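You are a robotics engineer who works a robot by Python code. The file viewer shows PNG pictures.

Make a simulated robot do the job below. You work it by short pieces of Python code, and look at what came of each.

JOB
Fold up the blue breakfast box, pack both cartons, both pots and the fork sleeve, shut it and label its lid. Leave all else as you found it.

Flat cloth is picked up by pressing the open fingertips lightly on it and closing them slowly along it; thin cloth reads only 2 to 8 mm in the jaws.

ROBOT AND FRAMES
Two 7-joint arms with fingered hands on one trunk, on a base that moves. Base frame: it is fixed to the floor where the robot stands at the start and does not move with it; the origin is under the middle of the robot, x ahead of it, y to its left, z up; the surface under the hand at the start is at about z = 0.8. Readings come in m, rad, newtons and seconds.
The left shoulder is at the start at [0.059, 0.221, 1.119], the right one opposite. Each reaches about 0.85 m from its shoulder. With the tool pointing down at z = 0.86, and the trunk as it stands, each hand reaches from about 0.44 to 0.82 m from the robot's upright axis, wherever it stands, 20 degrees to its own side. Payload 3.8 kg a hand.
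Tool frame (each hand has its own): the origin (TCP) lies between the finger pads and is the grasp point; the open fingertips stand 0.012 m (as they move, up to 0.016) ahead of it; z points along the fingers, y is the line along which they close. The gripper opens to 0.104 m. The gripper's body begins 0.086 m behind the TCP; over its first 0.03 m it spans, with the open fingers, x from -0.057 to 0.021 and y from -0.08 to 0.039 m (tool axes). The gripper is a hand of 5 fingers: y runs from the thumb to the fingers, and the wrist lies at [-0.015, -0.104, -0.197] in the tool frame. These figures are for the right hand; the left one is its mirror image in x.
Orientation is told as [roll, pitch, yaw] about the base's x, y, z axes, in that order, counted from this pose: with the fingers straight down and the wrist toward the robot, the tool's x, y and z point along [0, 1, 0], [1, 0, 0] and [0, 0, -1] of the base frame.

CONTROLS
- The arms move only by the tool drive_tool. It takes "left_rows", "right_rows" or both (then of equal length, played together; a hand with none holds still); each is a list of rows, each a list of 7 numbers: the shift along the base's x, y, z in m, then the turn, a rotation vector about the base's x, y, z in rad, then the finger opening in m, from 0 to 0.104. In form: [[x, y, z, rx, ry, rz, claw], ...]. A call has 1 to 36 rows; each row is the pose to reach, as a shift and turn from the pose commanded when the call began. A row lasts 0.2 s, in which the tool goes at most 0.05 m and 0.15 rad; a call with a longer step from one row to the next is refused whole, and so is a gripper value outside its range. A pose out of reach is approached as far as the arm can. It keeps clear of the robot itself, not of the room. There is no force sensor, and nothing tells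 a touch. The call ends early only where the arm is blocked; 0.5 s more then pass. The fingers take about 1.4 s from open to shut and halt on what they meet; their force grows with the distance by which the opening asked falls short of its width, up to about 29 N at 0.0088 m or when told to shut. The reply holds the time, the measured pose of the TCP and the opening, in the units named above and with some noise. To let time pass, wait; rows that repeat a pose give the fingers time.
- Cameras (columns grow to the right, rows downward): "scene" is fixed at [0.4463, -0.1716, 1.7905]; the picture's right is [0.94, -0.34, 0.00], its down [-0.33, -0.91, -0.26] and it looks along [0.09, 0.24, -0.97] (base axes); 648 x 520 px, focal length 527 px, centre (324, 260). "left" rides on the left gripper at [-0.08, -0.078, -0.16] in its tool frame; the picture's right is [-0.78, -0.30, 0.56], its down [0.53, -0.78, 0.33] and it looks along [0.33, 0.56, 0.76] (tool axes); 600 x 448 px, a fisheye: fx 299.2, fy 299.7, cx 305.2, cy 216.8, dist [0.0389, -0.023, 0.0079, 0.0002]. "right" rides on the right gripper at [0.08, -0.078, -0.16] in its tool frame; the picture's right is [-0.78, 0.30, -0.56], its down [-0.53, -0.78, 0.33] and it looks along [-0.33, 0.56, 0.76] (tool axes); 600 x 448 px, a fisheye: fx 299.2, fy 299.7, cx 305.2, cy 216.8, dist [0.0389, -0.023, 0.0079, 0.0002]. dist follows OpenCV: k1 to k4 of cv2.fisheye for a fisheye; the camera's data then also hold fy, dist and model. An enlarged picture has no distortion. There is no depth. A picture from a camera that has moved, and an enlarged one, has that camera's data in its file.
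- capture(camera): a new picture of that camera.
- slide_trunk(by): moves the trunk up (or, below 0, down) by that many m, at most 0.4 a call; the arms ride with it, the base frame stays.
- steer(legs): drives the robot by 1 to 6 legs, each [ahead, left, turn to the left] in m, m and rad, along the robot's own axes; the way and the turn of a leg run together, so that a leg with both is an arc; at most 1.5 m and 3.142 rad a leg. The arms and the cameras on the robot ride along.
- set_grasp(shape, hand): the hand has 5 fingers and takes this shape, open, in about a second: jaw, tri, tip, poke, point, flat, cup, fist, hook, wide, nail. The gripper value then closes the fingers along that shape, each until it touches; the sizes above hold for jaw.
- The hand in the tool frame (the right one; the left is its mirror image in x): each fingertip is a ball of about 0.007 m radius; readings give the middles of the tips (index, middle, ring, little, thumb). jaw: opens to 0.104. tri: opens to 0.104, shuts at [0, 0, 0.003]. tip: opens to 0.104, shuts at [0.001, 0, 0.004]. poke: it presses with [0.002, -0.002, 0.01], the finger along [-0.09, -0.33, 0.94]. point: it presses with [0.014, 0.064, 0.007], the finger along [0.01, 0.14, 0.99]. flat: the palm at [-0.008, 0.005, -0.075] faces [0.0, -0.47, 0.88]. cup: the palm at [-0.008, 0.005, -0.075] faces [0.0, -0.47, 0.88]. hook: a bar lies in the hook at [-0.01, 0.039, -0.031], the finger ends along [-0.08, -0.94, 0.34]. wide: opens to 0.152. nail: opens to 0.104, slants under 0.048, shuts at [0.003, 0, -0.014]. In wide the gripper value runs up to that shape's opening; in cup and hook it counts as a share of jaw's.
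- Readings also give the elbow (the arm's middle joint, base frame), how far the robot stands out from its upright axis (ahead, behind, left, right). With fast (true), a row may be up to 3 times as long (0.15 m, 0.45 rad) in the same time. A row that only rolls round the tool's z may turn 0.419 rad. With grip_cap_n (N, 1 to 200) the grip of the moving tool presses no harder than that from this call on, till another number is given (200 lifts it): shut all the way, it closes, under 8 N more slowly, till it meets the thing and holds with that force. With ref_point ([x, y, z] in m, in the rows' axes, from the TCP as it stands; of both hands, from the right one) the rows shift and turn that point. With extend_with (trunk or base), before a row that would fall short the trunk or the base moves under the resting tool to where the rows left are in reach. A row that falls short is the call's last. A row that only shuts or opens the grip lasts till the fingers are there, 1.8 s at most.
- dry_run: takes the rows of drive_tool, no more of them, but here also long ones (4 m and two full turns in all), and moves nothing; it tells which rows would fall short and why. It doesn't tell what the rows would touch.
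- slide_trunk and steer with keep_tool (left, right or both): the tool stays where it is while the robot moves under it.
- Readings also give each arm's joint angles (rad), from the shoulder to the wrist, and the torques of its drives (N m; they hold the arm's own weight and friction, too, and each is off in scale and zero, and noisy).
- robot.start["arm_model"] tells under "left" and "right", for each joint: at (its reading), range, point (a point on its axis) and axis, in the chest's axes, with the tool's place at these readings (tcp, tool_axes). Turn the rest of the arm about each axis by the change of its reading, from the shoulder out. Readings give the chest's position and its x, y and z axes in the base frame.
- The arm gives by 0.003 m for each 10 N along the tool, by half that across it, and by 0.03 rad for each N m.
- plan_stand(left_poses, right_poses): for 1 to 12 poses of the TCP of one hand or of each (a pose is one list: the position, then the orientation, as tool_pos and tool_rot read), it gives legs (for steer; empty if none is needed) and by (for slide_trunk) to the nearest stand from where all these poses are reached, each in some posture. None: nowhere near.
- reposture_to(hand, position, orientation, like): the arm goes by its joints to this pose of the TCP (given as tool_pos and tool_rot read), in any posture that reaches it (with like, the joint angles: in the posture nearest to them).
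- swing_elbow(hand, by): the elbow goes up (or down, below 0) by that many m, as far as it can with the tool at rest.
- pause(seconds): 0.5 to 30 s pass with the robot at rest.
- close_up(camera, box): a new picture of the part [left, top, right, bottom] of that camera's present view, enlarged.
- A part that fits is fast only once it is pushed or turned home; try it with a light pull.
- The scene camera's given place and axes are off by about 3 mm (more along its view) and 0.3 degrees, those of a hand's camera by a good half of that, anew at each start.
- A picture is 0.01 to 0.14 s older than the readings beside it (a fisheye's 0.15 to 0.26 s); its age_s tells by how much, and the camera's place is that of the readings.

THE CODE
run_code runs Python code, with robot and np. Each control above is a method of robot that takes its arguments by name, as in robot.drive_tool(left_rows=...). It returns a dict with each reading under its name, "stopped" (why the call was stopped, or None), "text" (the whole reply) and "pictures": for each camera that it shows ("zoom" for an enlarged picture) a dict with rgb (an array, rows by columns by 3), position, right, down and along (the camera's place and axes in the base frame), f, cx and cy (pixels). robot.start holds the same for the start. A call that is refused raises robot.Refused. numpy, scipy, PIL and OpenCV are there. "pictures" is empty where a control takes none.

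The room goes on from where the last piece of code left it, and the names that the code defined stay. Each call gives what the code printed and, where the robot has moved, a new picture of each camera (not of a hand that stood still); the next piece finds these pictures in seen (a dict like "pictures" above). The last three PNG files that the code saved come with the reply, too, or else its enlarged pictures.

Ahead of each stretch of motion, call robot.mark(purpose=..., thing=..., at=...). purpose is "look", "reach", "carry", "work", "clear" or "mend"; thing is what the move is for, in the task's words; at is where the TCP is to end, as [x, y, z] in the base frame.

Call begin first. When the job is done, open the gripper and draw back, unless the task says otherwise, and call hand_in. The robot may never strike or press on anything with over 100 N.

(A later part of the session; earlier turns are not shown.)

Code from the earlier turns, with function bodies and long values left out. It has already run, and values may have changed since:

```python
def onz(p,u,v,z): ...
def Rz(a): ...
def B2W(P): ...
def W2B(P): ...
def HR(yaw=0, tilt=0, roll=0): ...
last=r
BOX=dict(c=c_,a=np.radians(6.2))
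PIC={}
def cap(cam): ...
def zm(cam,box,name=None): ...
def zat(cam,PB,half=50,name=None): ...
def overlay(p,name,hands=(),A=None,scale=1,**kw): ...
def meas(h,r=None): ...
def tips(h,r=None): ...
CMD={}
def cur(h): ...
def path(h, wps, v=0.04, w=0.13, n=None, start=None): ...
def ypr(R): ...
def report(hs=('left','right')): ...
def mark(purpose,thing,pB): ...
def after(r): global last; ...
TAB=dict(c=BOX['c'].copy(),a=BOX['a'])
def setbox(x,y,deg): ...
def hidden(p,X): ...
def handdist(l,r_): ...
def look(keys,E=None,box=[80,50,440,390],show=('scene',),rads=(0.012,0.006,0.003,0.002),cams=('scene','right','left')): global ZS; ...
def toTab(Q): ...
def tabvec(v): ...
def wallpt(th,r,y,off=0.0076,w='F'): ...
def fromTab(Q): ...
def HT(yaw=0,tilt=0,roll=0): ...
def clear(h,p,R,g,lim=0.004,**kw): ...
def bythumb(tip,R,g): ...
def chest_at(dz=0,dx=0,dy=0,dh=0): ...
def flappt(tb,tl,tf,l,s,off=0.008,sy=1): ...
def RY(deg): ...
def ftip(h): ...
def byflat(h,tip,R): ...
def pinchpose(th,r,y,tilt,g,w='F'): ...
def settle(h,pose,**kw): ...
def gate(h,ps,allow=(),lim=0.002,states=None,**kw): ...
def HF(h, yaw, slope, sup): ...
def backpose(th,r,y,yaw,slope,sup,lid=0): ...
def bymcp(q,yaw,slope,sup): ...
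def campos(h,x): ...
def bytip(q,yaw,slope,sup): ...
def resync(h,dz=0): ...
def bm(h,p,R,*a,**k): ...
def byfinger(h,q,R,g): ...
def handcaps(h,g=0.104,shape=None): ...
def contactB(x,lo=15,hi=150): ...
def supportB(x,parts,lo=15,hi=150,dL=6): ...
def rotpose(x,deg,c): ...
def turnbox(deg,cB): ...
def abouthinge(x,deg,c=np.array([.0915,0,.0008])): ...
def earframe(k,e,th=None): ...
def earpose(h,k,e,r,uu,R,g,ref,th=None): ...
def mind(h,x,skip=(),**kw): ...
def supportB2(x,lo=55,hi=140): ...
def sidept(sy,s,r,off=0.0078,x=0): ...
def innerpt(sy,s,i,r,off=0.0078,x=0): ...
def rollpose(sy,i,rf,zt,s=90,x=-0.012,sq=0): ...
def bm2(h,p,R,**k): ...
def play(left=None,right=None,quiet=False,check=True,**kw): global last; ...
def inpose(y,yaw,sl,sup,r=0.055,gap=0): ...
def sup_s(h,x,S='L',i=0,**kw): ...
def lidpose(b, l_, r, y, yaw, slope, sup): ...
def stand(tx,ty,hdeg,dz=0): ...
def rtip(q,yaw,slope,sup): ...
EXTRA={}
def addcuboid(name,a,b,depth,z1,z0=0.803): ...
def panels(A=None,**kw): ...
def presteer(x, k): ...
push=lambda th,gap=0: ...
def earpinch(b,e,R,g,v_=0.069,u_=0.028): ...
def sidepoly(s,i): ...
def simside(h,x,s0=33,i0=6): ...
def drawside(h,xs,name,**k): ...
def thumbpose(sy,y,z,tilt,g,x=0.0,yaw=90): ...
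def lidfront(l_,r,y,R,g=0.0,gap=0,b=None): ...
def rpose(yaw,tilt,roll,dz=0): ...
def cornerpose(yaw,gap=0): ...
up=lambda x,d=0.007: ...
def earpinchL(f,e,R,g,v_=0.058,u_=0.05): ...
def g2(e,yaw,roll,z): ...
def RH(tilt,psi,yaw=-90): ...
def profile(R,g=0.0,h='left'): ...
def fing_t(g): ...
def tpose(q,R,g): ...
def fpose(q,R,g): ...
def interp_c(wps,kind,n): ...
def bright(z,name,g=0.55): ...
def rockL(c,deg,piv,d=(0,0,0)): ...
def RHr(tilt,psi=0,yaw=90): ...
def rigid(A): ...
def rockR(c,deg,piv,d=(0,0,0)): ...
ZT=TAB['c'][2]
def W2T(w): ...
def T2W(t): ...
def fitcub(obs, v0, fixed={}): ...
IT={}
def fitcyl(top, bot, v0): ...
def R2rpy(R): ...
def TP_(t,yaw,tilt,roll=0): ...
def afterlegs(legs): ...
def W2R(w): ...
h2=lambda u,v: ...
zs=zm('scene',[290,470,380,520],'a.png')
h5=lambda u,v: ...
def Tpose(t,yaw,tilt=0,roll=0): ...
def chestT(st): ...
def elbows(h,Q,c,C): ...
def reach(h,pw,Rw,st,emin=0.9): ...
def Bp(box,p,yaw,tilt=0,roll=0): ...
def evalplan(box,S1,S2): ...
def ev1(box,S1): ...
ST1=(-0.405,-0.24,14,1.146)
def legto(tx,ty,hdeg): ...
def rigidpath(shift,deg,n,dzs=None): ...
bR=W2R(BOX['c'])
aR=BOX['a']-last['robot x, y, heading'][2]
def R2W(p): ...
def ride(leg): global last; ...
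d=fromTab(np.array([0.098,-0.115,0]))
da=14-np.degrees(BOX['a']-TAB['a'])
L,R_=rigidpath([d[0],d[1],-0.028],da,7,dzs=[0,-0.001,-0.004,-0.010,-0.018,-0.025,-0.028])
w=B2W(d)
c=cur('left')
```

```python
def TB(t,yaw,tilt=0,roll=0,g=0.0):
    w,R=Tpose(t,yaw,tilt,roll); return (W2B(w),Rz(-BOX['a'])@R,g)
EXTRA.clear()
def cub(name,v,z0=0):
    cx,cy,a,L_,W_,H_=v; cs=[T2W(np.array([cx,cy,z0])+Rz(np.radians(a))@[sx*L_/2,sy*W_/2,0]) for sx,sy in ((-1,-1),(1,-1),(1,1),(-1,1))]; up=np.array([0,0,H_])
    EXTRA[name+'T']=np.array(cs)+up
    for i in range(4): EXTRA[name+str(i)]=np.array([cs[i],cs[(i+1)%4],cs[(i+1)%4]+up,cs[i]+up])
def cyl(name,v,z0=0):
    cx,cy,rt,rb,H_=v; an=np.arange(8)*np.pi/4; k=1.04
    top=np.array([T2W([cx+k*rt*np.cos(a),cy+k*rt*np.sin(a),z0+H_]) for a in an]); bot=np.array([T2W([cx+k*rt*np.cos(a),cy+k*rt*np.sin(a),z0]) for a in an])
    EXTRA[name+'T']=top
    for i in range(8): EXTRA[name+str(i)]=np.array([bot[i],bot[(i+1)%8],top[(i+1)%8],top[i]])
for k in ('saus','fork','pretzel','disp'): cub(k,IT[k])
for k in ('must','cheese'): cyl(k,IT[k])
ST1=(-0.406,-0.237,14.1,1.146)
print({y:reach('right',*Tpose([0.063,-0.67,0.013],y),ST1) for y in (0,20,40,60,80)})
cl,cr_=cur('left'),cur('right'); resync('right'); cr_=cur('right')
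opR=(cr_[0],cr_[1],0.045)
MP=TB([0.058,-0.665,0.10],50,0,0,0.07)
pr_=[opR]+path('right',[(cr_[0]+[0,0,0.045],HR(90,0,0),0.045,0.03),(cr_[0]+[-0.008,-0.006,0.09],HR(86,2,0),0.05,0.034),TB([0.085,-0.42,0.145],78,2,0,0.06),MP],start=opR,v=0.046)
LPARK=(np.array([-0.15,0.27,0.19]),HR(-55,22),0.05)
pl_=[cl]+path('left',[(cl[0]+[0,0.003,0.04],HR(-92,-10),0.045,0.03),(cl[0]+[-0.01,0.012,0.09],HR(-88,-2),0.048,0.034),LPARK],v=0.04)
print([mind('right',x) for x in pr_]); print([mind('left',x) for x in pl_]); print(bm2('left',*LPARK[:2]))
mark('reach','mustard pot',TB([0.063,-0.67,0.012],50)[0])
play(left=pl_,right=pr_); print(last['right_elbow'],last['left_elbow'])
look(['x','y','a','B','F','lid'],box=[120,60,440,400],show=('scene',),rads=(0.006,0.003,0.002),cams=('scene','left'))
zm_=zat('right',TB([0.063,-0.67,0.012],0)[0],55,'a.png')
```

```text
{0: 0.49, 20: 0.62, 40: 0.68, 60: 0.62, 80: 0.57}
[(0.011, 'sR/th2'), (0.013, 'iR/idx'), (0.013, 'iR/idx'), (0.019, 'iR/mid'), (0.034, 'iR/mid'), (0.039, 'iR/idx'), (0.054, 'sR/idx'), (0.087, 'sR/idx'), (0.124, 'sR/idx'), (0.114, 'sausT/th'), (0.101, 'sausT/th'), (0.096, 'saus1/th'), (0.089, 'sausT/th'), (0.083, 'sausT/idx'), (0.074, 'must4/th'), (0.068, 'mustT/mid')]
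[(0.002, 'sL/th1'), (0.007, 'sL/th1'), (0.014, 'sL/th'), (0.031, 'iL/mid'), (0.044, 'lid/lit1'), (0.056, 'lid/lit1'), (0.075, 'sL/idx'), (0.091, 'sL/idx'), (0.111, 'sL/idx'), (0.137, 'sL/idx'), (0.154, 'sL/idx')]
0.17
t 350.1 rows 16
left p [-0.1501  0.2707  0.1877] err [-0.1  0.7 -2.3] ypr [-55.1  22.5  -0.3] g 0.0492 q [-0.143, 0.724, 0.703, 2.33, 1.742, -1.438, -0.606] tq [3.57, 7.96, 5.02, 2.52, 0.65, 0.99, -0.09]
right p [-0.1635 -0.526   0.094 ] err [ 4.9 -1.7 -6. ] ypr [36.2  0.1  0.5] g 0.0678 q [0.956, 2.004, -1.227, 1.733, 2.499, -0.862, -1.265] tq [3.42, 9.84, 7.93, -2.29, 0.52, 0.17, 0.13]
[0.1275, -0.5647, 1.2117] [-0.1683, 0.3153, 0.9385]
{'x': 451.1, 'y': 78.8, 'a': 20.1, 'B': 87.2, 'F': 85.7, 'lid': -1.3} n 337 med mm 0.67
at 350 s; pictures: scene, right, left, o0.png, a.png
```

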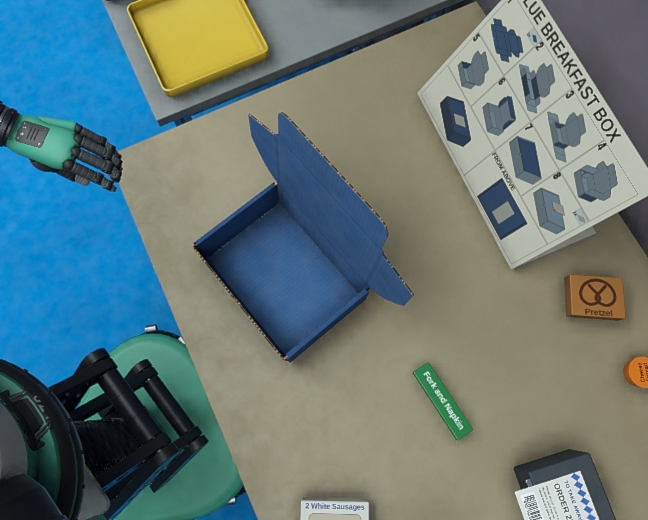

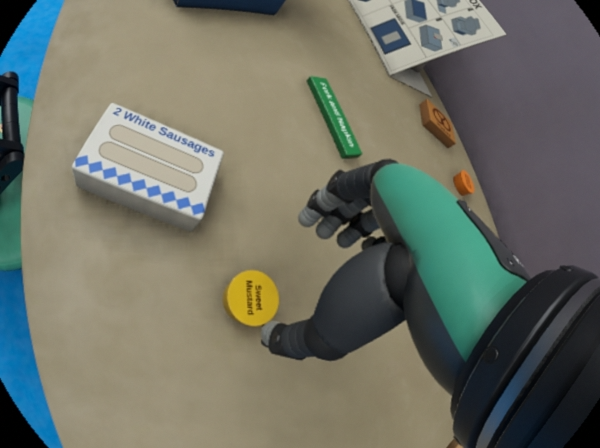

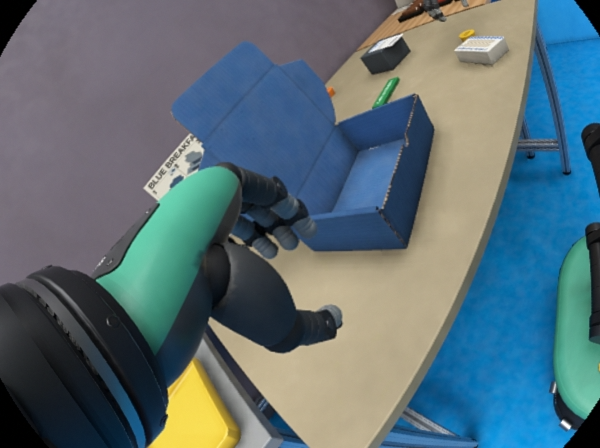

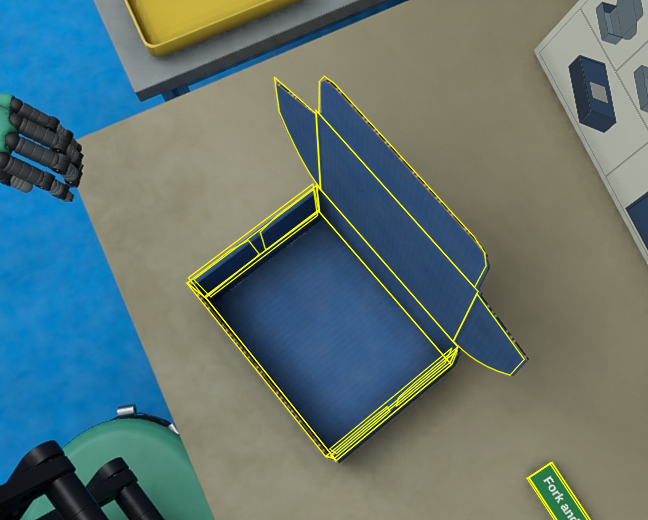

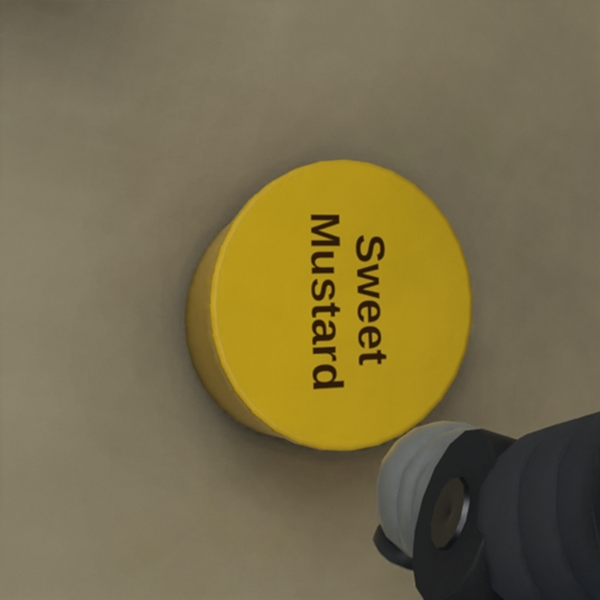

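```python
IT['must']=fitcyl([(zm_,u,v) for u,v in [(343,159),(410,180),(455,232),(472,310),(445,392),(340,451),(270,428),(224,365),(211,300),(228,230),(275,180)]]+[h2(*x) for x in [(762,738),(779,752),(783,775),(772,800),(752,809),(736,797),(733,772),(744,747)]],[(zm_,u,v) for u,v in [(200,260),(185,315),(196,370),(230,415)]]+[h2(*x) for x in [(726,746),(714,765),(715,785),(724,798)]],IT['must'])
zsa=zm('right',[60,80,240,260],'a.png'); zla=zm('left',[440,15,520,95],'b.png'); zlb=zm('left',[350,20,420,90],'c.png')
```

```text
[ 0.0634 -0.6737  0.0242  0.0227  0.018 ] 1.95
at 350 s; pictures: a.png, b.png, c.png
```

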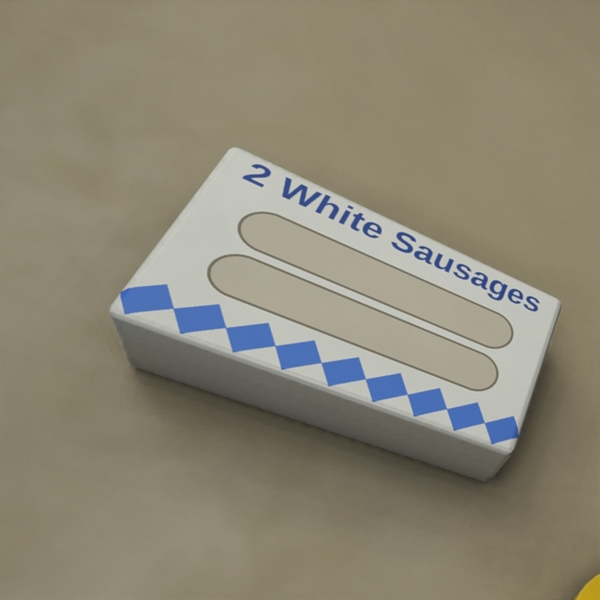

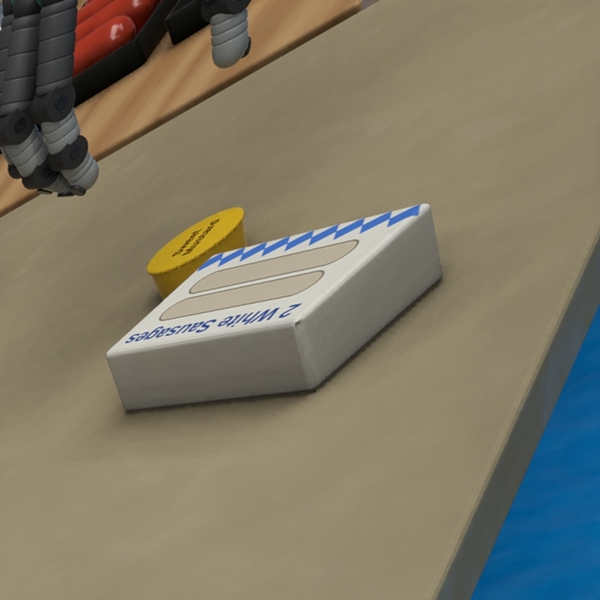

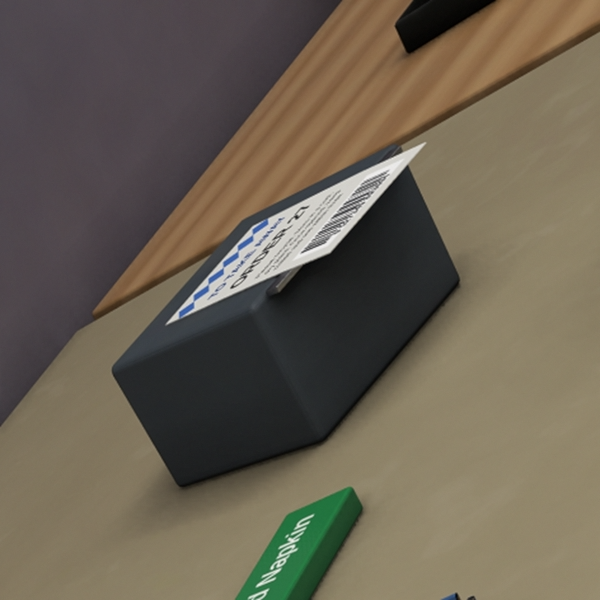

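```python
IT['saus']=fitcub([(zs,78,380,(-1,1,1)),(zs,573,391,(1,1,1)),(zs,88,355,(-1,1,0)),(zs,563,366,(1,1,0)),(zsa,232,146,(-1,1,1)),(zsa,563,301,(1,1,1)),(zsa,513,453,(1,-1,1)),(zsa,109,312,(-1,-1,1)),(zsa,130,367,(-1,-1,0)),(zsa,488,483,(1,-1,0)),
 (zla,105,354,(1,1,1)),(zla,125,412,(1,1,0)),(zla,297,323,(-1,1,1)),(zla,312,392,(-1,1,0)),(zla,429,202,(-1,-1,1)),(zla,444,276,(-1,-1,0))],IT['saus'])
cub('saus',IT['saus']); cyl('must',IT['must'])
resync('right'); resync('left')
def grasp(t,yaw,tilt=0,roll=0,g=0.07,dx=0.0):
    x=TB(t,yaw,tilt,roll,g); return (x[0]+x[1]@[dx,0,0],x[1],g)
GM=grasp([*IT['must'][:2],0.0145],50,0,0,0.07,dx=0.002)
pa=path('right',[(GM[0]+[0,0,0.03],GM[1],0.07,0.03),GM+(0.018,)])
print(clear('right',*GM,lim=0.012))
play(right=pa); print(tips('right').round(3), toTab(tips('right')).round(3))
c=cur('right'); play(right=[(c[0],c[1],0.0)],grip_cap_n=10); print(toTab(tips('right')).round(3))
```

```text
[ -0.0061  -0.5475 -27.2098   0.1139   0.0713   0.0309] 2.38
['mustT/th 10', 'must0/mid 9', 'must1/mid 9', 'must4/th 9', 'must5/th 9', 'table/idx 3']
t 351.4 rows 5
right p [-0.1666 -0.5314  0.0151] err [-3.5 -0.3  0.6] ypr [35.7  0.2  0.2] g 0.0678 q [0.977, 1.894, -1.419, 1.665, 2.557, -0.721, -1.422] tq [4.37, 10.5, 7.32, -1.47, 0.59, 0.19, 0.11]
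[[-0.136 -0.503  0.011]
 [-0.126 -0.517  0.011]
 [-0.116 -0.53   0.015]
 [-0.109 -0.542  0.028]
 [-0.201 -0.556  0.012]] [[ 0.081 -0.639  0.011]
 [ 0.094 -0.65   0.011]
 [ 0.108 -0.66   0.015]
 [ 0.117 -0.669  0.028]
 [ 0.031 -0.705  0.012]]
t 353.4 rows 1
right p [-0.1665 -0.5315  0.0151] err [-3.4 -0.3  0.6] ypr [35.7  0.2  0.2] g 0.0397 q [0.977, 1.894, -1.419, 1.665, 2.557, -0.721, -1.421] tq [4.27, 10.19, 7.26, -1.46, 0.49, 0.09, 0.11]
[[ 0.07  -0.648  0.011]
 [ 0.085 -0.659  0.011]
 [ 0.094 -0.675  0.015]
 [ 0.12  -0.67   0.028]
 [ 0.04  -0.695  0.012]]
at 353 s; pictures: scene, right
```

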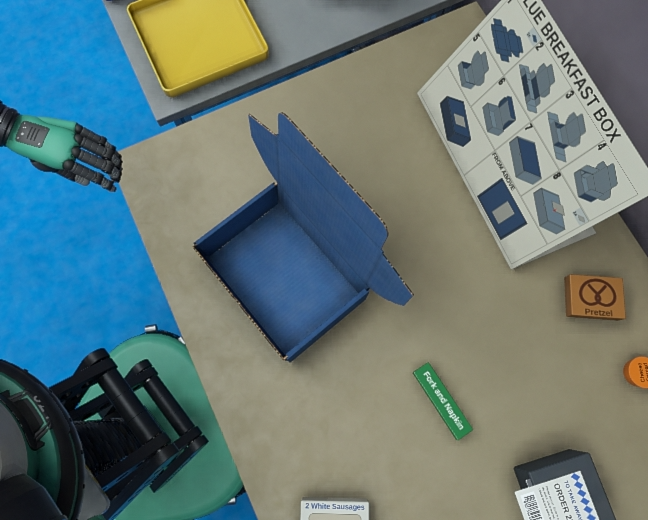

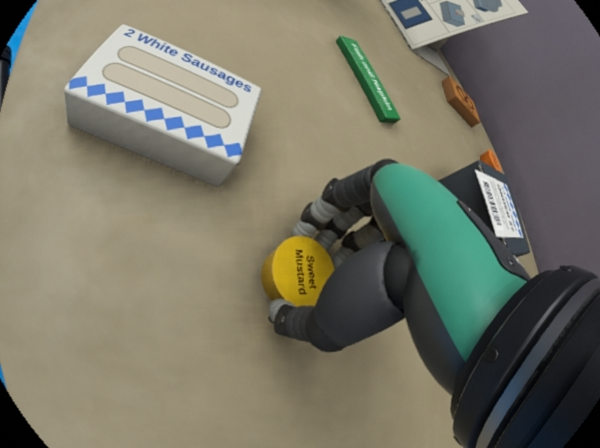

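```python
def drop(name):
    for k in [k for k in EXTRA if k.startswith(name)]: del EXTRA[k]
drop('must')
m=meas('right'); off=m[1].T@(TB([*IT['must'][:2],m[0][2]],0)[0]-m[0]); print(off)
resync('right'); c=cur('right')
Rp=HR(78,0,0); tgt=np.array([-0.046,0.004,0.0175])-Rp@off; PL=(tgt,Rp,0.0)
print(clear('right',tgt,Rp,0.066,lim=0.02))
W=[(c[0]+[0.002,0.01,0.05],c[1],0,0.03),(np.array([-0.125,-0.38,0.125]),HR(48),0),(np.array([-0.07,-0.15,0.135]),HR(68),0),(tgt+[0,-0.012,0.105],HR(77),0,0.04),(tgt+[0,0,0.045],Rp,0,0.03),PL+(0.016,)]
pa=path('right',W,v=0.046)
print([mind('right',(x[0],x[1],0.045)) for x in pa])
mark('carry','mustard pot',tgt)
play(right=pa); print(last['right_elbow'])
bright(zat('scene',np.array([-0.04,0,0.02]),50),'a.png',0.7)
```

```text
[-0.0037434   0.00297828 -0.0000023 ]
['base/idx 4', 'F/th2 19', 'table/idx 6']
[(0.019, 'table/mid'), (0.045, 'table/mid'), (0.056, 'saus1/idx'), (0.061, 'sausT/idx'), (0.071, 'saus2/idx'), (0.081, 'sausT/th'), (0.086, 'sausT/th'), (0.102, 'sausT/th'), (0.11, 'sR/idx'), (0.074, 'sR/idx'), (0.046, 'sR/idx'), (0.038, 'iR/mid'), (0.039, 'sR/th'), (0.045, 'iR/th'), (0.048, 'F/th'), (0.046, 'F/th'), (0.035, 'F/th'), (0.029, 'F/th1'), (0.026, 'F/th2'), (0.021, 'base/idx'), (0.008, 'base/idx'), (0.004, 'base/idx')]
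t 358.7 rows 22
right p [-0.0497 -0.0007  0.0189] err [ 0.6 -2.6  1.4] ypr [78.2 -0.2 -0.2] g 0.0392 q [0.953, 0.586, -1.005, 1.782, 1.234, -1.162, -0.435] tq [12.31, 1.19, 7.03, 4.26, 0.3, 0.65, 0.15]
[0.3278, -0.3476, 0.975]
at 359 s; pictures: scene, right, a.png
```

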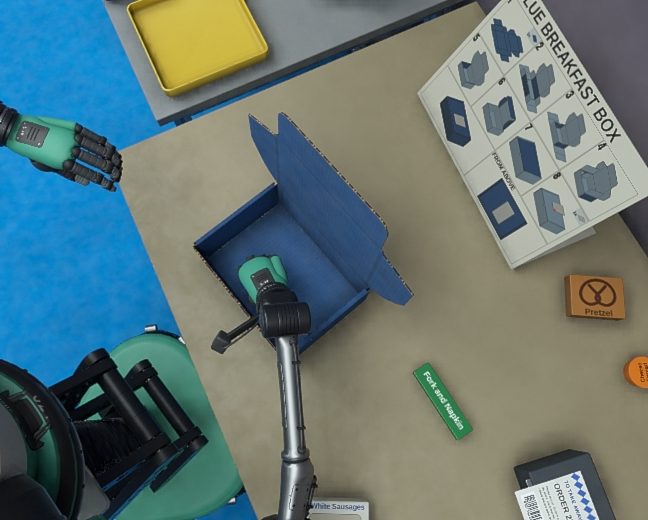

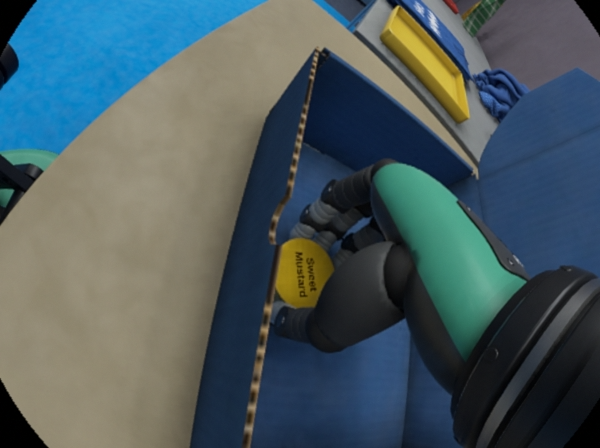

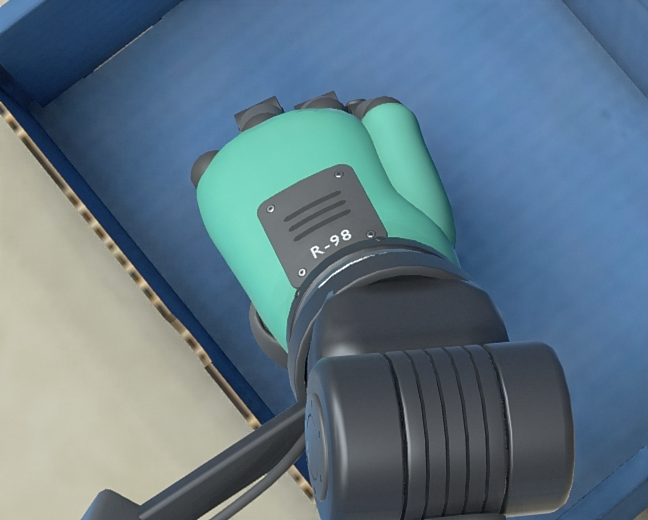

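```python
c=cur('right'); o1=(c[0]-[0,0,0.0015],c[1],0.0); o2=(o1[0],c[1],0.066)
v=IT['saus']; GS_=grasp([v[0],v[1],0.0175],v[2]+90,0,0,0.096,dx=0.006)
print(reach('right',B2W(GS_[0]),Rz(BOX['a'])@GS_[1],ST1), clear('right',*GS_,lim=0.015))
W=[(o2[0]+[0.001,0,0.05],c[1],0.066,0.032),(o2[0]+[-0.004,-0.012,0.105],HR(76),0.07,0.04),(np.array([-0.11,-0.17,0.135]),HR(64),0.084),(GS_[0]+[0.012,0.025,0.075],HR(51),0.096),(GS_[0]+[0,0,0.03],GS_[1],0.096,0.03),GS_+(0.018,)]
pa=path('right',W,v=0.046,start=o2)
print([mind('right',x) for x in pa])
mark('clear','mustard pot',o2[0]+[0,0,0.1])
play(right=[o1,o2],quiet=True)
mark('reach','sausage carton',GS_[0])
play(right=pa); print(last['right_elbow']); print(toTab(tips('right')).round(3))
zq=zat('scene',np.array([-0.04,0,0.02]),40); bright(zq,'a.png',0.7)
```

```text
0.37 ['sausT/lit 9', 'saus0/th1 11', 'saus2/lit 9', 'table/idx 6']
[(0.015, 'base/idx'), (0.027, 'F/th1'), (0.03, 'F/th'), (0.04, 'F/th'), (0.038, 'F/th'), (0.036, 'iR/th'), (0.042, 'F/idx'), (0.038, 'iR/mid'), (0.043, 'sR/idx'), (0.072, 'sR/idx'), (0.081, 'saus2/th'), (0.068, 'sausT/th'), (0.057, 'sausT/th'), (0.042, 'sausT/th'), (0.023, 'saus0/th'), (0.011, 'sausT/mid'), (0.01, 'sausT/idx'), (0.006, 'table/idx')]
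t 364.9 rows 18
right p [-0.2044 -0.3905  0.0159] err [-0.8 -0.9 -1.6] ypr [49.2 -0.2 -0.3] g 0.095 q [0.909, 2.014, -1.386, 2.142, 2.361, -0.548, -1.318] tq [3.33, 8.87, 6.32, 0.19, 0.34, 0.23, 0.14]
[0.1282, -0.5668, 1.2172]
[[ 0.007 -0.493  0.011]
 [ 0.023 -0.502  0.011]
 [ 0.039 -0.508  0.015]
 [ 0.051 -0.516  0.033]
 [-0.037 -0.596  0.013]]
at 365 s; pictures: scene, right, a.png
```

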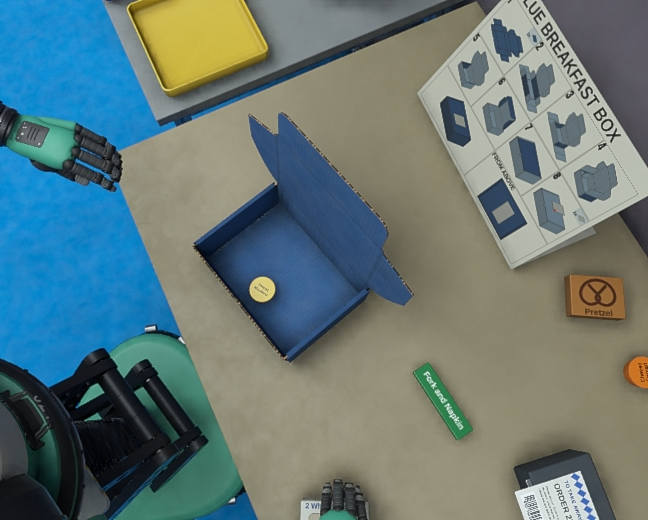

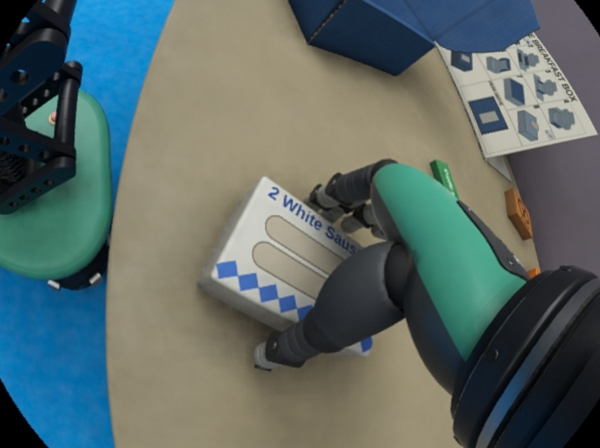

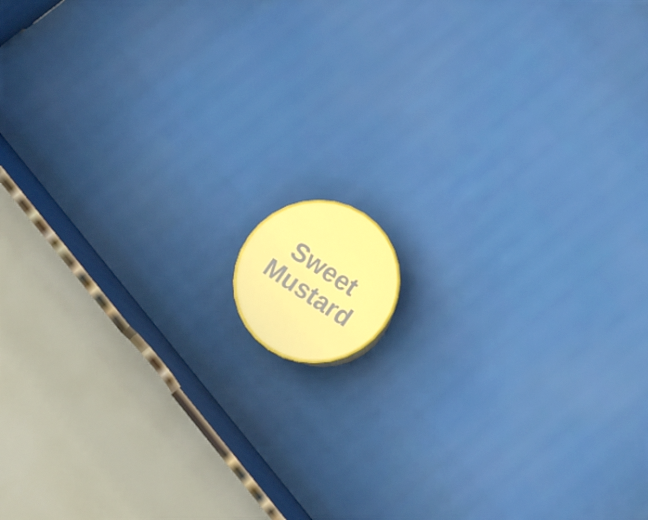

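```python
c=cur('right'); play(right=[(c[0],c[1],0.0)],grip_cap_n=14); print(np.round(last['right_fingertips'],4))
w=onz(zq,317,281,ZT+0.022); print('mustard',W2B(w).round(4),np.linalg.norm(onz(zq,234,281,ZT+0.022)-onz(zq,400,281,ZT+0.022)))
t=W2T(w); IT['must'][:2]=t[:2]; IT['must'][4]=0.02; cyl('must',IT['must'],0.002)
zsa=zm('right',[170,150,400,380],'a.png')
```

```text
t 367.2 rows 1
right p [-0.2046 -0.3891  0.0155] err [-1.   0.5 -2. ] ypr [48.9 -0.2 -0.2] g 0.0662 q [0.904, 2.014, -1.381, 2.147, 2.354, -0.543, -1.302] tq [3.98, 8.93, 6.95, -0.08, 0.48, 0.24, 0.15]
[[ 0.006   0.0407  0.004 ]
 [-0.0119  0.0407  0.0034]
 [-0.0285  0.0414  0.0001]
 [-0.0422  0.0398 -0.012 ]
 [ 0.0014 -0.0414  0.004 ]]
mustard [-0.0453 -0.0025  0.022 ] 0.04759781548873555
at 367 s; pictures: scene, right, a.png
```

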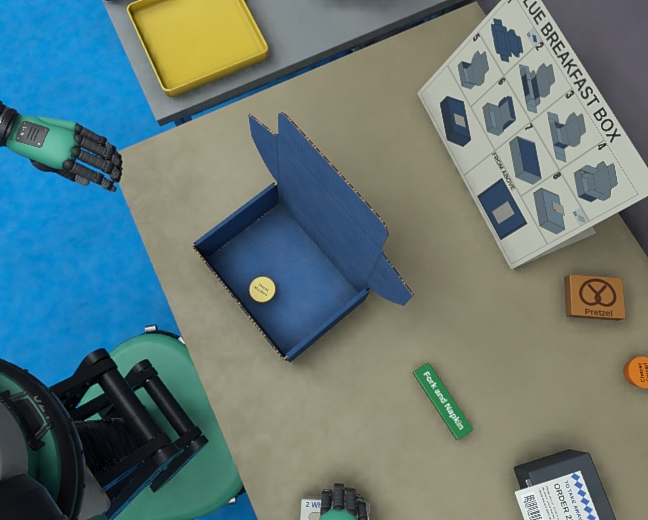

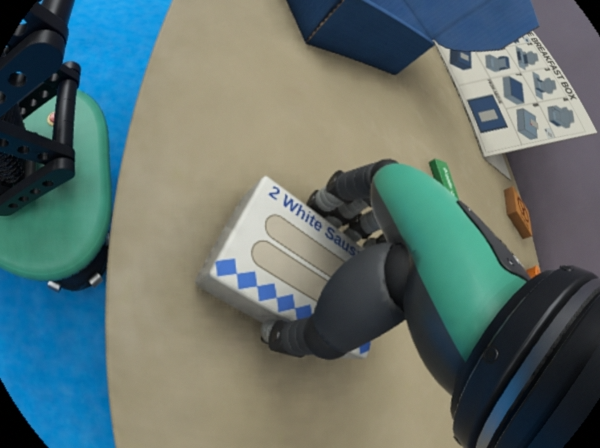

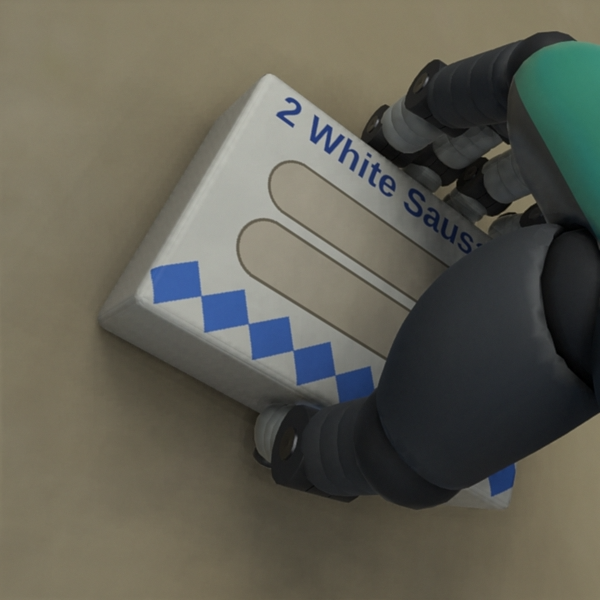

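```python
v=IT['saus']; v2=fitcub([(zsa,269,71,(-1,1,1)),(zsa,135,298,(-1,-1,1)),(zsa,97,323,(-1,-1,0)),(zsa,511,508,(1,-1,1))],v,{3:v[3],4:v[4],5:v[5]})
m=meas('right'); offS=m[1].T@(TB([v2[0],v2[1],m[0][2]],0)[0]-m[0]); dyaw=(v2[2]+90-np.degrees(BOX['a']-TAB['a']))-ypr(m[1])[0]; print(offS,dyaw)
drop('saus'); resync('right'); c=cur('right')
Rp=HR(90,0,0); tgt=np.array([0.026,0.057,0.0178])-Rp@[offS[0],0,0]; print(tgt,clear('right',tgt,Rp,0.068,lim=0.012))
W=[(c[0]+[0.003,0.008,0.05],c[1],0,0.03),(np.array([-0.14,-0.28,0.125]),HR(58),0),(np.array([-0.045,-0.07,0.135]),HR(80),0),(tgt+[-0.012,-0.014,0.105],HR(89),0,0.04),(tgt+[-0.004,-0.004,0.055],Rp,0,0.025)]
pa=path('right',W,v=0.044)
print([mind('right',(x[0],x[1],0.068)) for x in pa])
mark('carry','sausage carton',tgt)
play(right=pa); print(last['right_elbow'])
look(['x','y','a'],box=[120,60,440,400],show=('right',),rads=(0.004,0.002))
bright(zat('scene',np.array([0.02,0.06,0.05]),50),'a.png',0.7)
```

```text
[ -0.0069  -0.5461 -28.5204   0.1139   0.0713   0.031 ] 1.35
[-0.00573874  0.00121933  0.00001234] -1.314910731073759
[0.02026126 0.057      0.0178    ] ['base/idx 4', 'eBL/lit1 6', 'lid/wrist 9', 'sL/lit1 9', 'iL/lit1 3', 'table/idx 7']
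[(0.019, 'table/idx'), (0.045, 'table/idx'), (0.068, 'table/idx'), (0.09, 'table/idx'), (0.107, 'table/idx'), (0.103, 'sR/idx'), (0.07, 'sR/idx'), (0.043, 'sR/idx'), (0.036, 'iR/idx'), (0.049, 'iR/mid'), (0.039, 'sR/th'), (0.046, 'iR/th'), (0.061, 'lid/lit1'), (0.047, 'lid/lit1'), (0.034, 'tuck/wrist'), (0.026, 'tuck/wrist'), (0.019, 'tuck/wrist'), (0.017, 'tuck/wrist')]
t 371.9 rows 18
right p [0.0169 0.0526 0.0744] err [ 0.7 -0.4  1.6] ypr [90.1 -0.1 -0.1] g 0.0662 q [1.194, 0.279, -0.981, 1.339, 1.395, -1.333, -0.738] tq [16.84, -2.05, 7.58, 4.51, 0.6, 0.76, 0.14]
[0.3555, -0.249, 1.013]
{'x': 451.1, 'y': 78.7, 'a': 20.2} n 334 med mm 0.82
at 372 s; pictures: scene, right, o0.png, a.png
```

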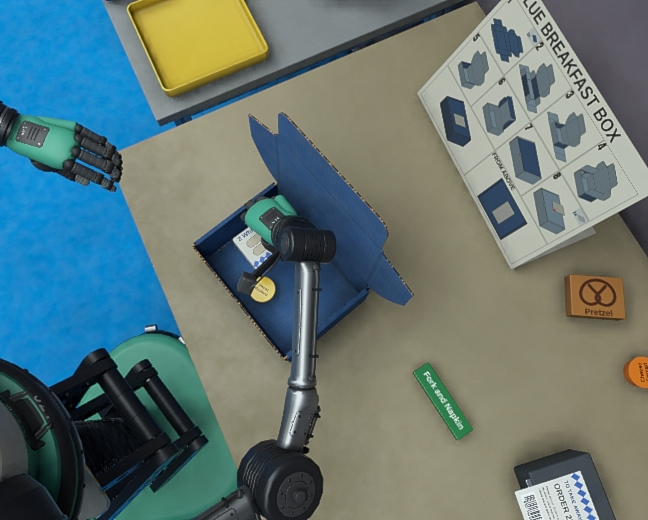

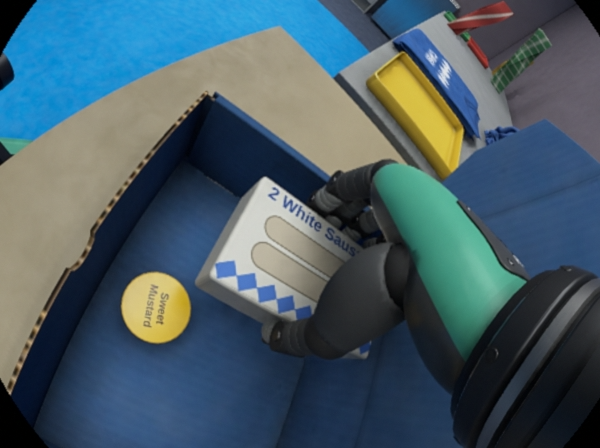

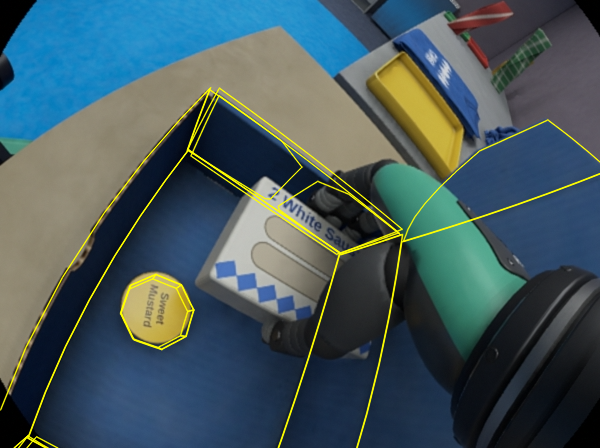

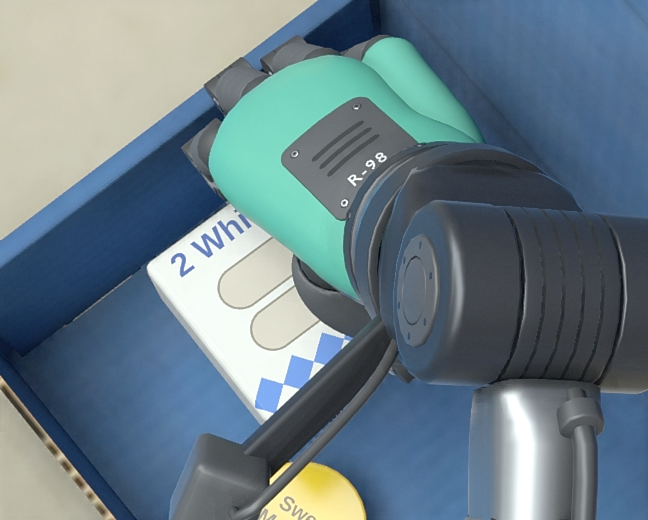

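```python
tg=tgt-[0.0005,0,0.0012]
pa=path('right',[(tg+[-0.001,-0.001,0.025],Rp,0,0.02),(tg,Rp,0.0,0.014)])
play(right=pa)
o2=(tg+[0,-0.003,0],Rp,0.079)
mark('clear','sausage carton',o2[0]+[0,0,0.1])
play(right=[(tg+[0,-0.0005,0],Rp,0.07),(tg+[0,-0.002,0],Rp,0.076),o2],quiet=True)
a_=14-np.degrees(BOX['a']-TAB['a']); t=toTab(np.array([0.026,0.057,0])); IT['saus'][:3]=[t[0],t[1],np.degrees(BOX['a']-TAB['a'])-1.3]; cub('saus',IT['saus'],0.002)
v=IT['fork']; GF=grasp([v[0],v[1],0.0132],v[2]+90,0,0,0.06,dx=0.006)
W=[(o2[0]+[-0.001,-0.002,0.04],Rp,0.08,0.028),(o2[0]+[-0.018,-0.02,0.10],HR(84),0.078,0.036),(np.array([-0.03,-0.14,0.135]),HR(52),0.07),(np.array([0.02,-0.30,0.11]),HR(12),0.062),(GF[0]+[-0.002,0.002,0.04],GF[1],0.06,0.03),GF+(0.018,)]
pa=path('right',W,v=0.046,start=o2)
print([mind('right',x) for x in pa])
mark('reach','fork sleeve',GF[0])
play(right=pa); print(last['right_elbow']); print(toTab(tips('right')).round(3))
zq=zat('scene',np.array([0.0,0.03,0.02]),55); bright(zq,'a.png',0.8)
```

```text
t 373.1 rows 5
right p [0.0205 0.056  0.0205] err [ 0.8 -1.   3.9] ypr [90.   0.1 -0.2] g 0.0661 q [1.143, 0.257, -1.03, 1.251, 1.381, -1.241, -0.822] tq [15.29, -1.28, 5.46, 3.87, 0.3, 0.46, 0.13]
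[(-0.001, 'saus2/idx'), (0.01, 'iL/mid1'), (0.027, 'iL/idx'), (0.038, 'lid/lit1'), (0.042, 'lid/lit1'), (0.046, 'lid/lit1'), (0.037, 'iR/th'), (0.044, 'iR/mid'), (0.037, 'sR/idx'), (0.043, 'dR/lit1'), (0.05, 'dR/lit1'), (0.058, 'dR/mid1'), (0.067, 'dR/idx1'), (0.083, 'fork0/mid'), (0.069, 'forkT/idx'), (0.05, 'forkT/idx'), (0.034, 'forkT/idx'), (0.021, 'fork2/mid'), (0.011, 'table/idx'), (0.002, 'table/idx')]
t 379.2 rows 20
right p [ 0.0785 -0.3597  0.0211] err [0.  0.3 7.9] ypr [-7.7 -0.1  0.1] g 0.0602 q [0.806, 1.033, -0.719, 1.604, 0.81, -1.045, 0.6] tq [8.37, 6.25, 4.35, 1.48, -0.19, 0.05, 0.0]
[0.2864, -0.4697, 1.0242]
[[ 0.292 -0.438  0.017]
 [ 0.295 -0.454  0.018]
 [ 0.296 -0.471  0.022]
 [ 0.3   -0.485  0.034]
 [ 0.217 -0.453  0.018]]
at 379 s; pictures: scene, right, a.png
```

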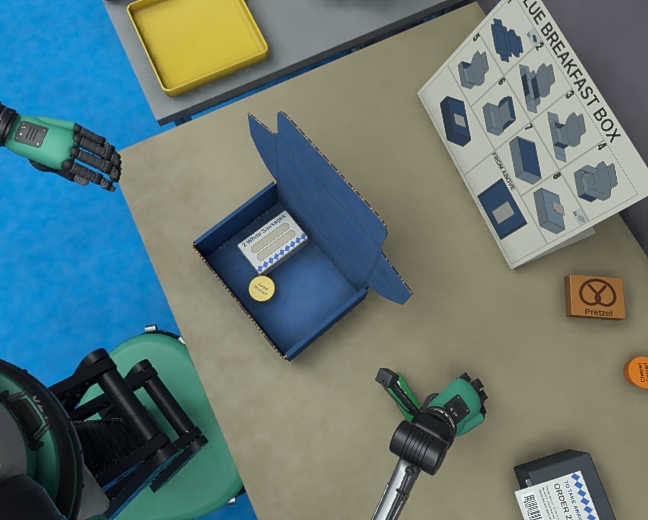

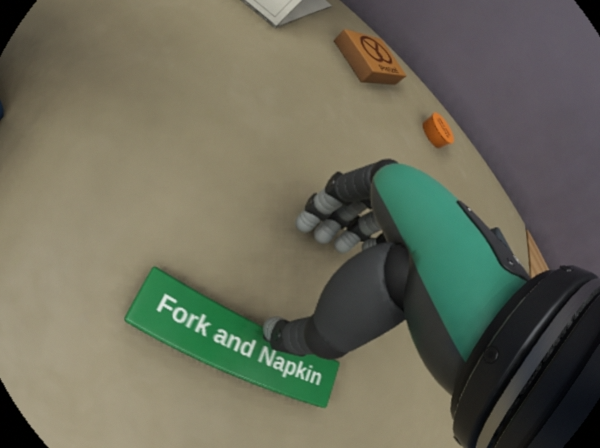

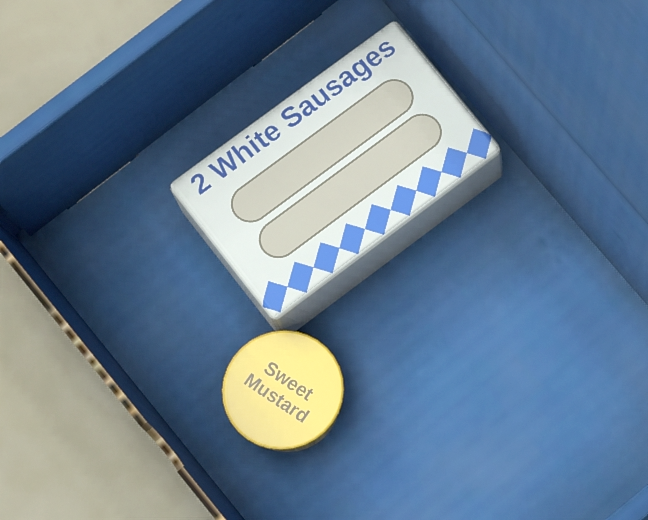

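```python
cap('right'); cap('scene')
zf2=zm('right',[110,220,350,448],'a.png'); zf3=zm('scene',[360,345,500,457],'b.png')
overlay(PIC['right'],'c.png',hands=('right',))
print(last['text'])
```

```text
t: 379.2
left_tool_pos: [0.2156, 0.283, 0.9915]
left_tool_rot: [-0.006, -0.395, -0.606]
left_finger_gap: 0.0492
left_shape: jaw
left_fingertips: [[-0.0064, 0.0313, 0.0038], [0.0112, 0.032, 0.0045], [0.0267, 0.0328, -0.0002], [0.042, 0.0338, -0.0124], [0.0002, -0.0326, 0.0029]]
left_joint angles: [-0.143, 0.726, 0.703, 2.332, 1.744, -1.44, -0.604]
left_joint torques: [3.67, 7.82, 5.02, 2.72, 0.64, 0.97, -0.08]
left_elbow: [-0.1707, 0.3128, 0.9374]
right_tool_pos: [0.6488, -0.2319, 0.8249]
right_tool_rot: [0.001, 0.002, 0.217]
right_finger_gap: 0.0602
right_shape: jaw
right_fingertips: [[0.0062, 0.0373, 0.0045], [-0.0107, 0.0382, 0.0035], [-0.0275, 0.0379, -0.0006], [-0.0418, 0.0398, -0.0131], [-0.0004, -0.0389, 0.0031]]
right_joint angles: [0.806, 1.033, -0.719, 1.604, 0.81, -1.045, 0.6]
right_joint torques: [8.37, 6.25, 4.35, 1.48, -0.19, 0.05, 0.0]
right_elbow: [0.2864, -0.4697, 1.0242]
right joints allow a turn about the tool's z of: [2.269, -1.745]
trunk travel left (down, up): [-0.219, 0.237]
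robot x, y, heading: [-0.032, -0.0931, 0.354]
stands out: [0.66, 0.391, 0.499, 0.536]
chest position: [-0.0218, -0.0893, 1.1476]
chest axes: [[0.9279, 0.343, -0.146], [-0.3468, 0.938, -0.0006], [0.1367, 0.0512, 0.9893]]
at 379 s; pictures: a.png, b.png, c.png
```

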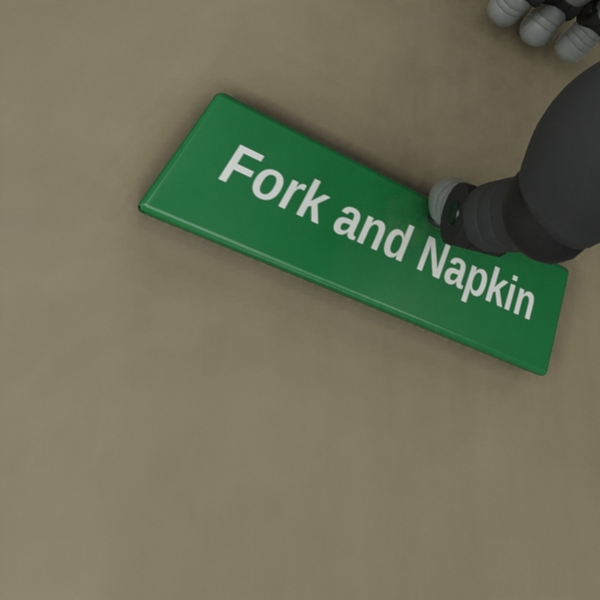

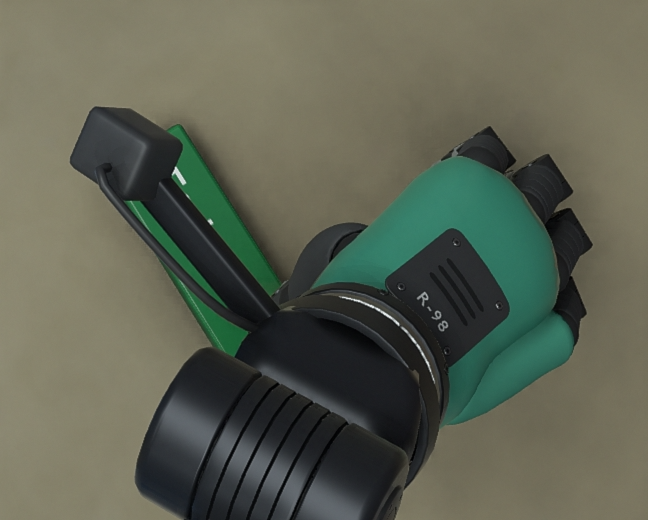

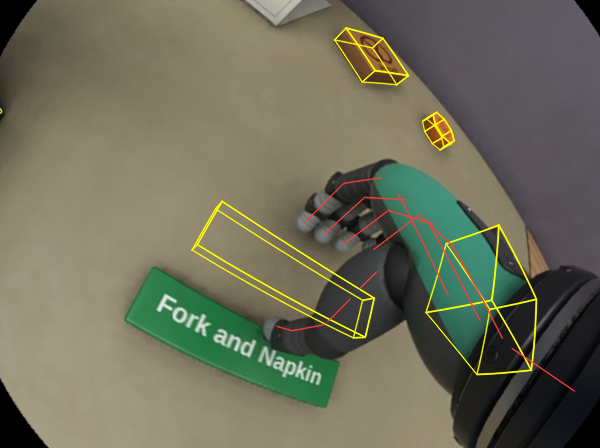

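```python
v=IT['fork']; v=fitcub([(zf2,220,91,(-1,1,1)),(zf2,139,204,(-1,-1,1)),(zf2,548,374,(1,-1,1)),(zf2,571,266,(1,1,1)),(zf3,179,123,(-1,1,1))],[0.2,-0.44,-84,*v[3:]],{5:0.0132}); IT['fork']=v; cub('fork',v)
c=cur('right'); GF=grasp([v[0],v[1],0.012],v[2]+90,0,0,0.06,dx=0.006)
up=(GF[0]+[0,0,0.028],GF[1],0.06)
pa=path('right',[(c[0]+[-0.002,0,0.025],c[1],0.06,0.02),up+(0.025,)])
mark('mend','fork sleeve',GF[0])
play(right=pa); overlay(cap('right'),'c.png'); print(toTab(tips('right')).round(3))
```

```text
[  0.1982  -0.4449 -84.311    0.1373   0.0337   0.0132] 0.84
t 380.8 rows 5
right p [ 0.0236 -0.3369  0.0435] err [-0.8  0.   3.5] ypr [-8.2  0.3 -0. ] g 0.0596 q [0.721, 1.216, -0.707, 1.906, 0.805, -1.087, 0.805] tq [10.06, 7.75, 8.09, 1.63, -0.45, 0.55, 0.08]
[[ 0.233 -0.429  0.039]
 [ 0.236 -0.446  0.04 ]
 [ 0.237 -0.463  0.044]
 [ 0.241 -0.477  0.057]
 [ 0.16  -0.443  0.041]]
at 381 s; pictures: scene, right, c.png
```

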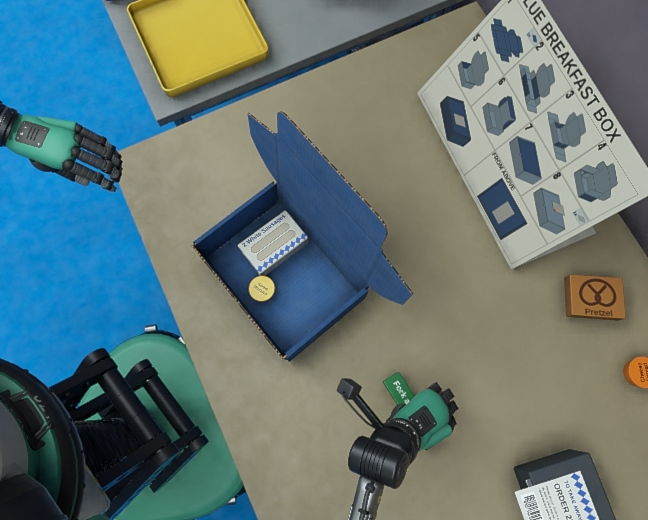

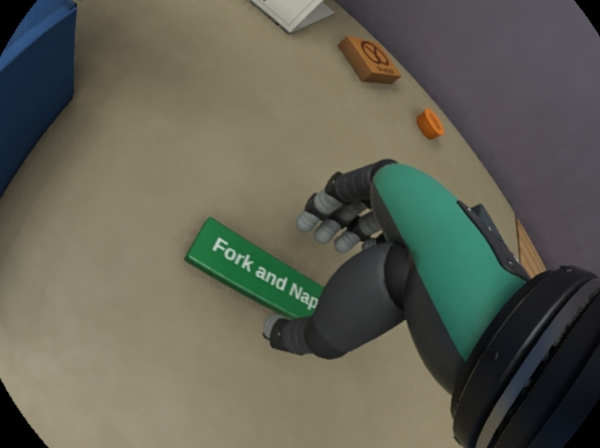

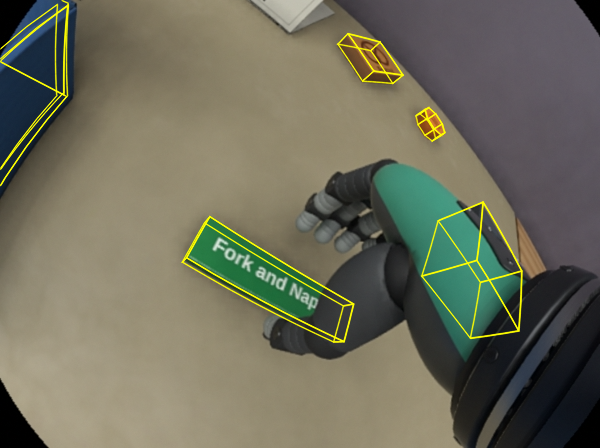

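```python
resync('right'); GF=grasp([v[0],v[1],0.0125],v[2]+90,0,0,0.056,dx=0.006)
pa=path('right',[GF+(0.014,)])
mark('reach','fork sleeve',GF[0])
play(right=pa); print(toTab(tips('right')).round(4))
c=cur('right'); play(right=[(c[0],c[1],0.0)],grip_cap_n=9); print(toTab(tips('right')).round(4))
overlay(cap('right'),'c.png')
```

```text
t 381.9 rows 4
right p [ 0.0251 -0.3386  0.0128] err [ 0.7 -1.7  0.3] ypr [-8.2 -0.4  0.3] g 0.0555 q [0.682, 1.187, -0.728, 1.857, 0.768, -1.033, 0.806] tq [10.55, 8.62, 8.32, 2.7, -0.54, 0.54, 0.2]
[[ 0.2339 -0.4316  0.0085]
 [ 0.2349 -0.4479  0.009 ]
 [ 0.2368 -0.4635  0.0119]
 [ 0.2414 -0.4787  0.0254]
 [ 0.1631 -0.4436  0.0106]]
t 383.5 rows 1
right p [ 0.0252 -0.3386  0.0128] err [ 0.9 -1.6  0.3] ypr [-8.2 -0.4  0.2] g 0.0318 q [0.682, 1.187, -0.73, 1.857, 0.764, -1.033, 0.806] tq [10.5, 8.22, 8.24, 2.32, -0.43, 0.5, 0.13]
[[ 0.2192 -0.4323  0.0085]
 [ 0.2205 -0.4497  0.0088]
 [ 0.2207 -0.4662  0.0107]
 [ 0.2212 -0.4809  0.0242]
 [ 0.1748 -0.4417  0.0108]]
at 383 s; pictures: scene, right, c.png
```

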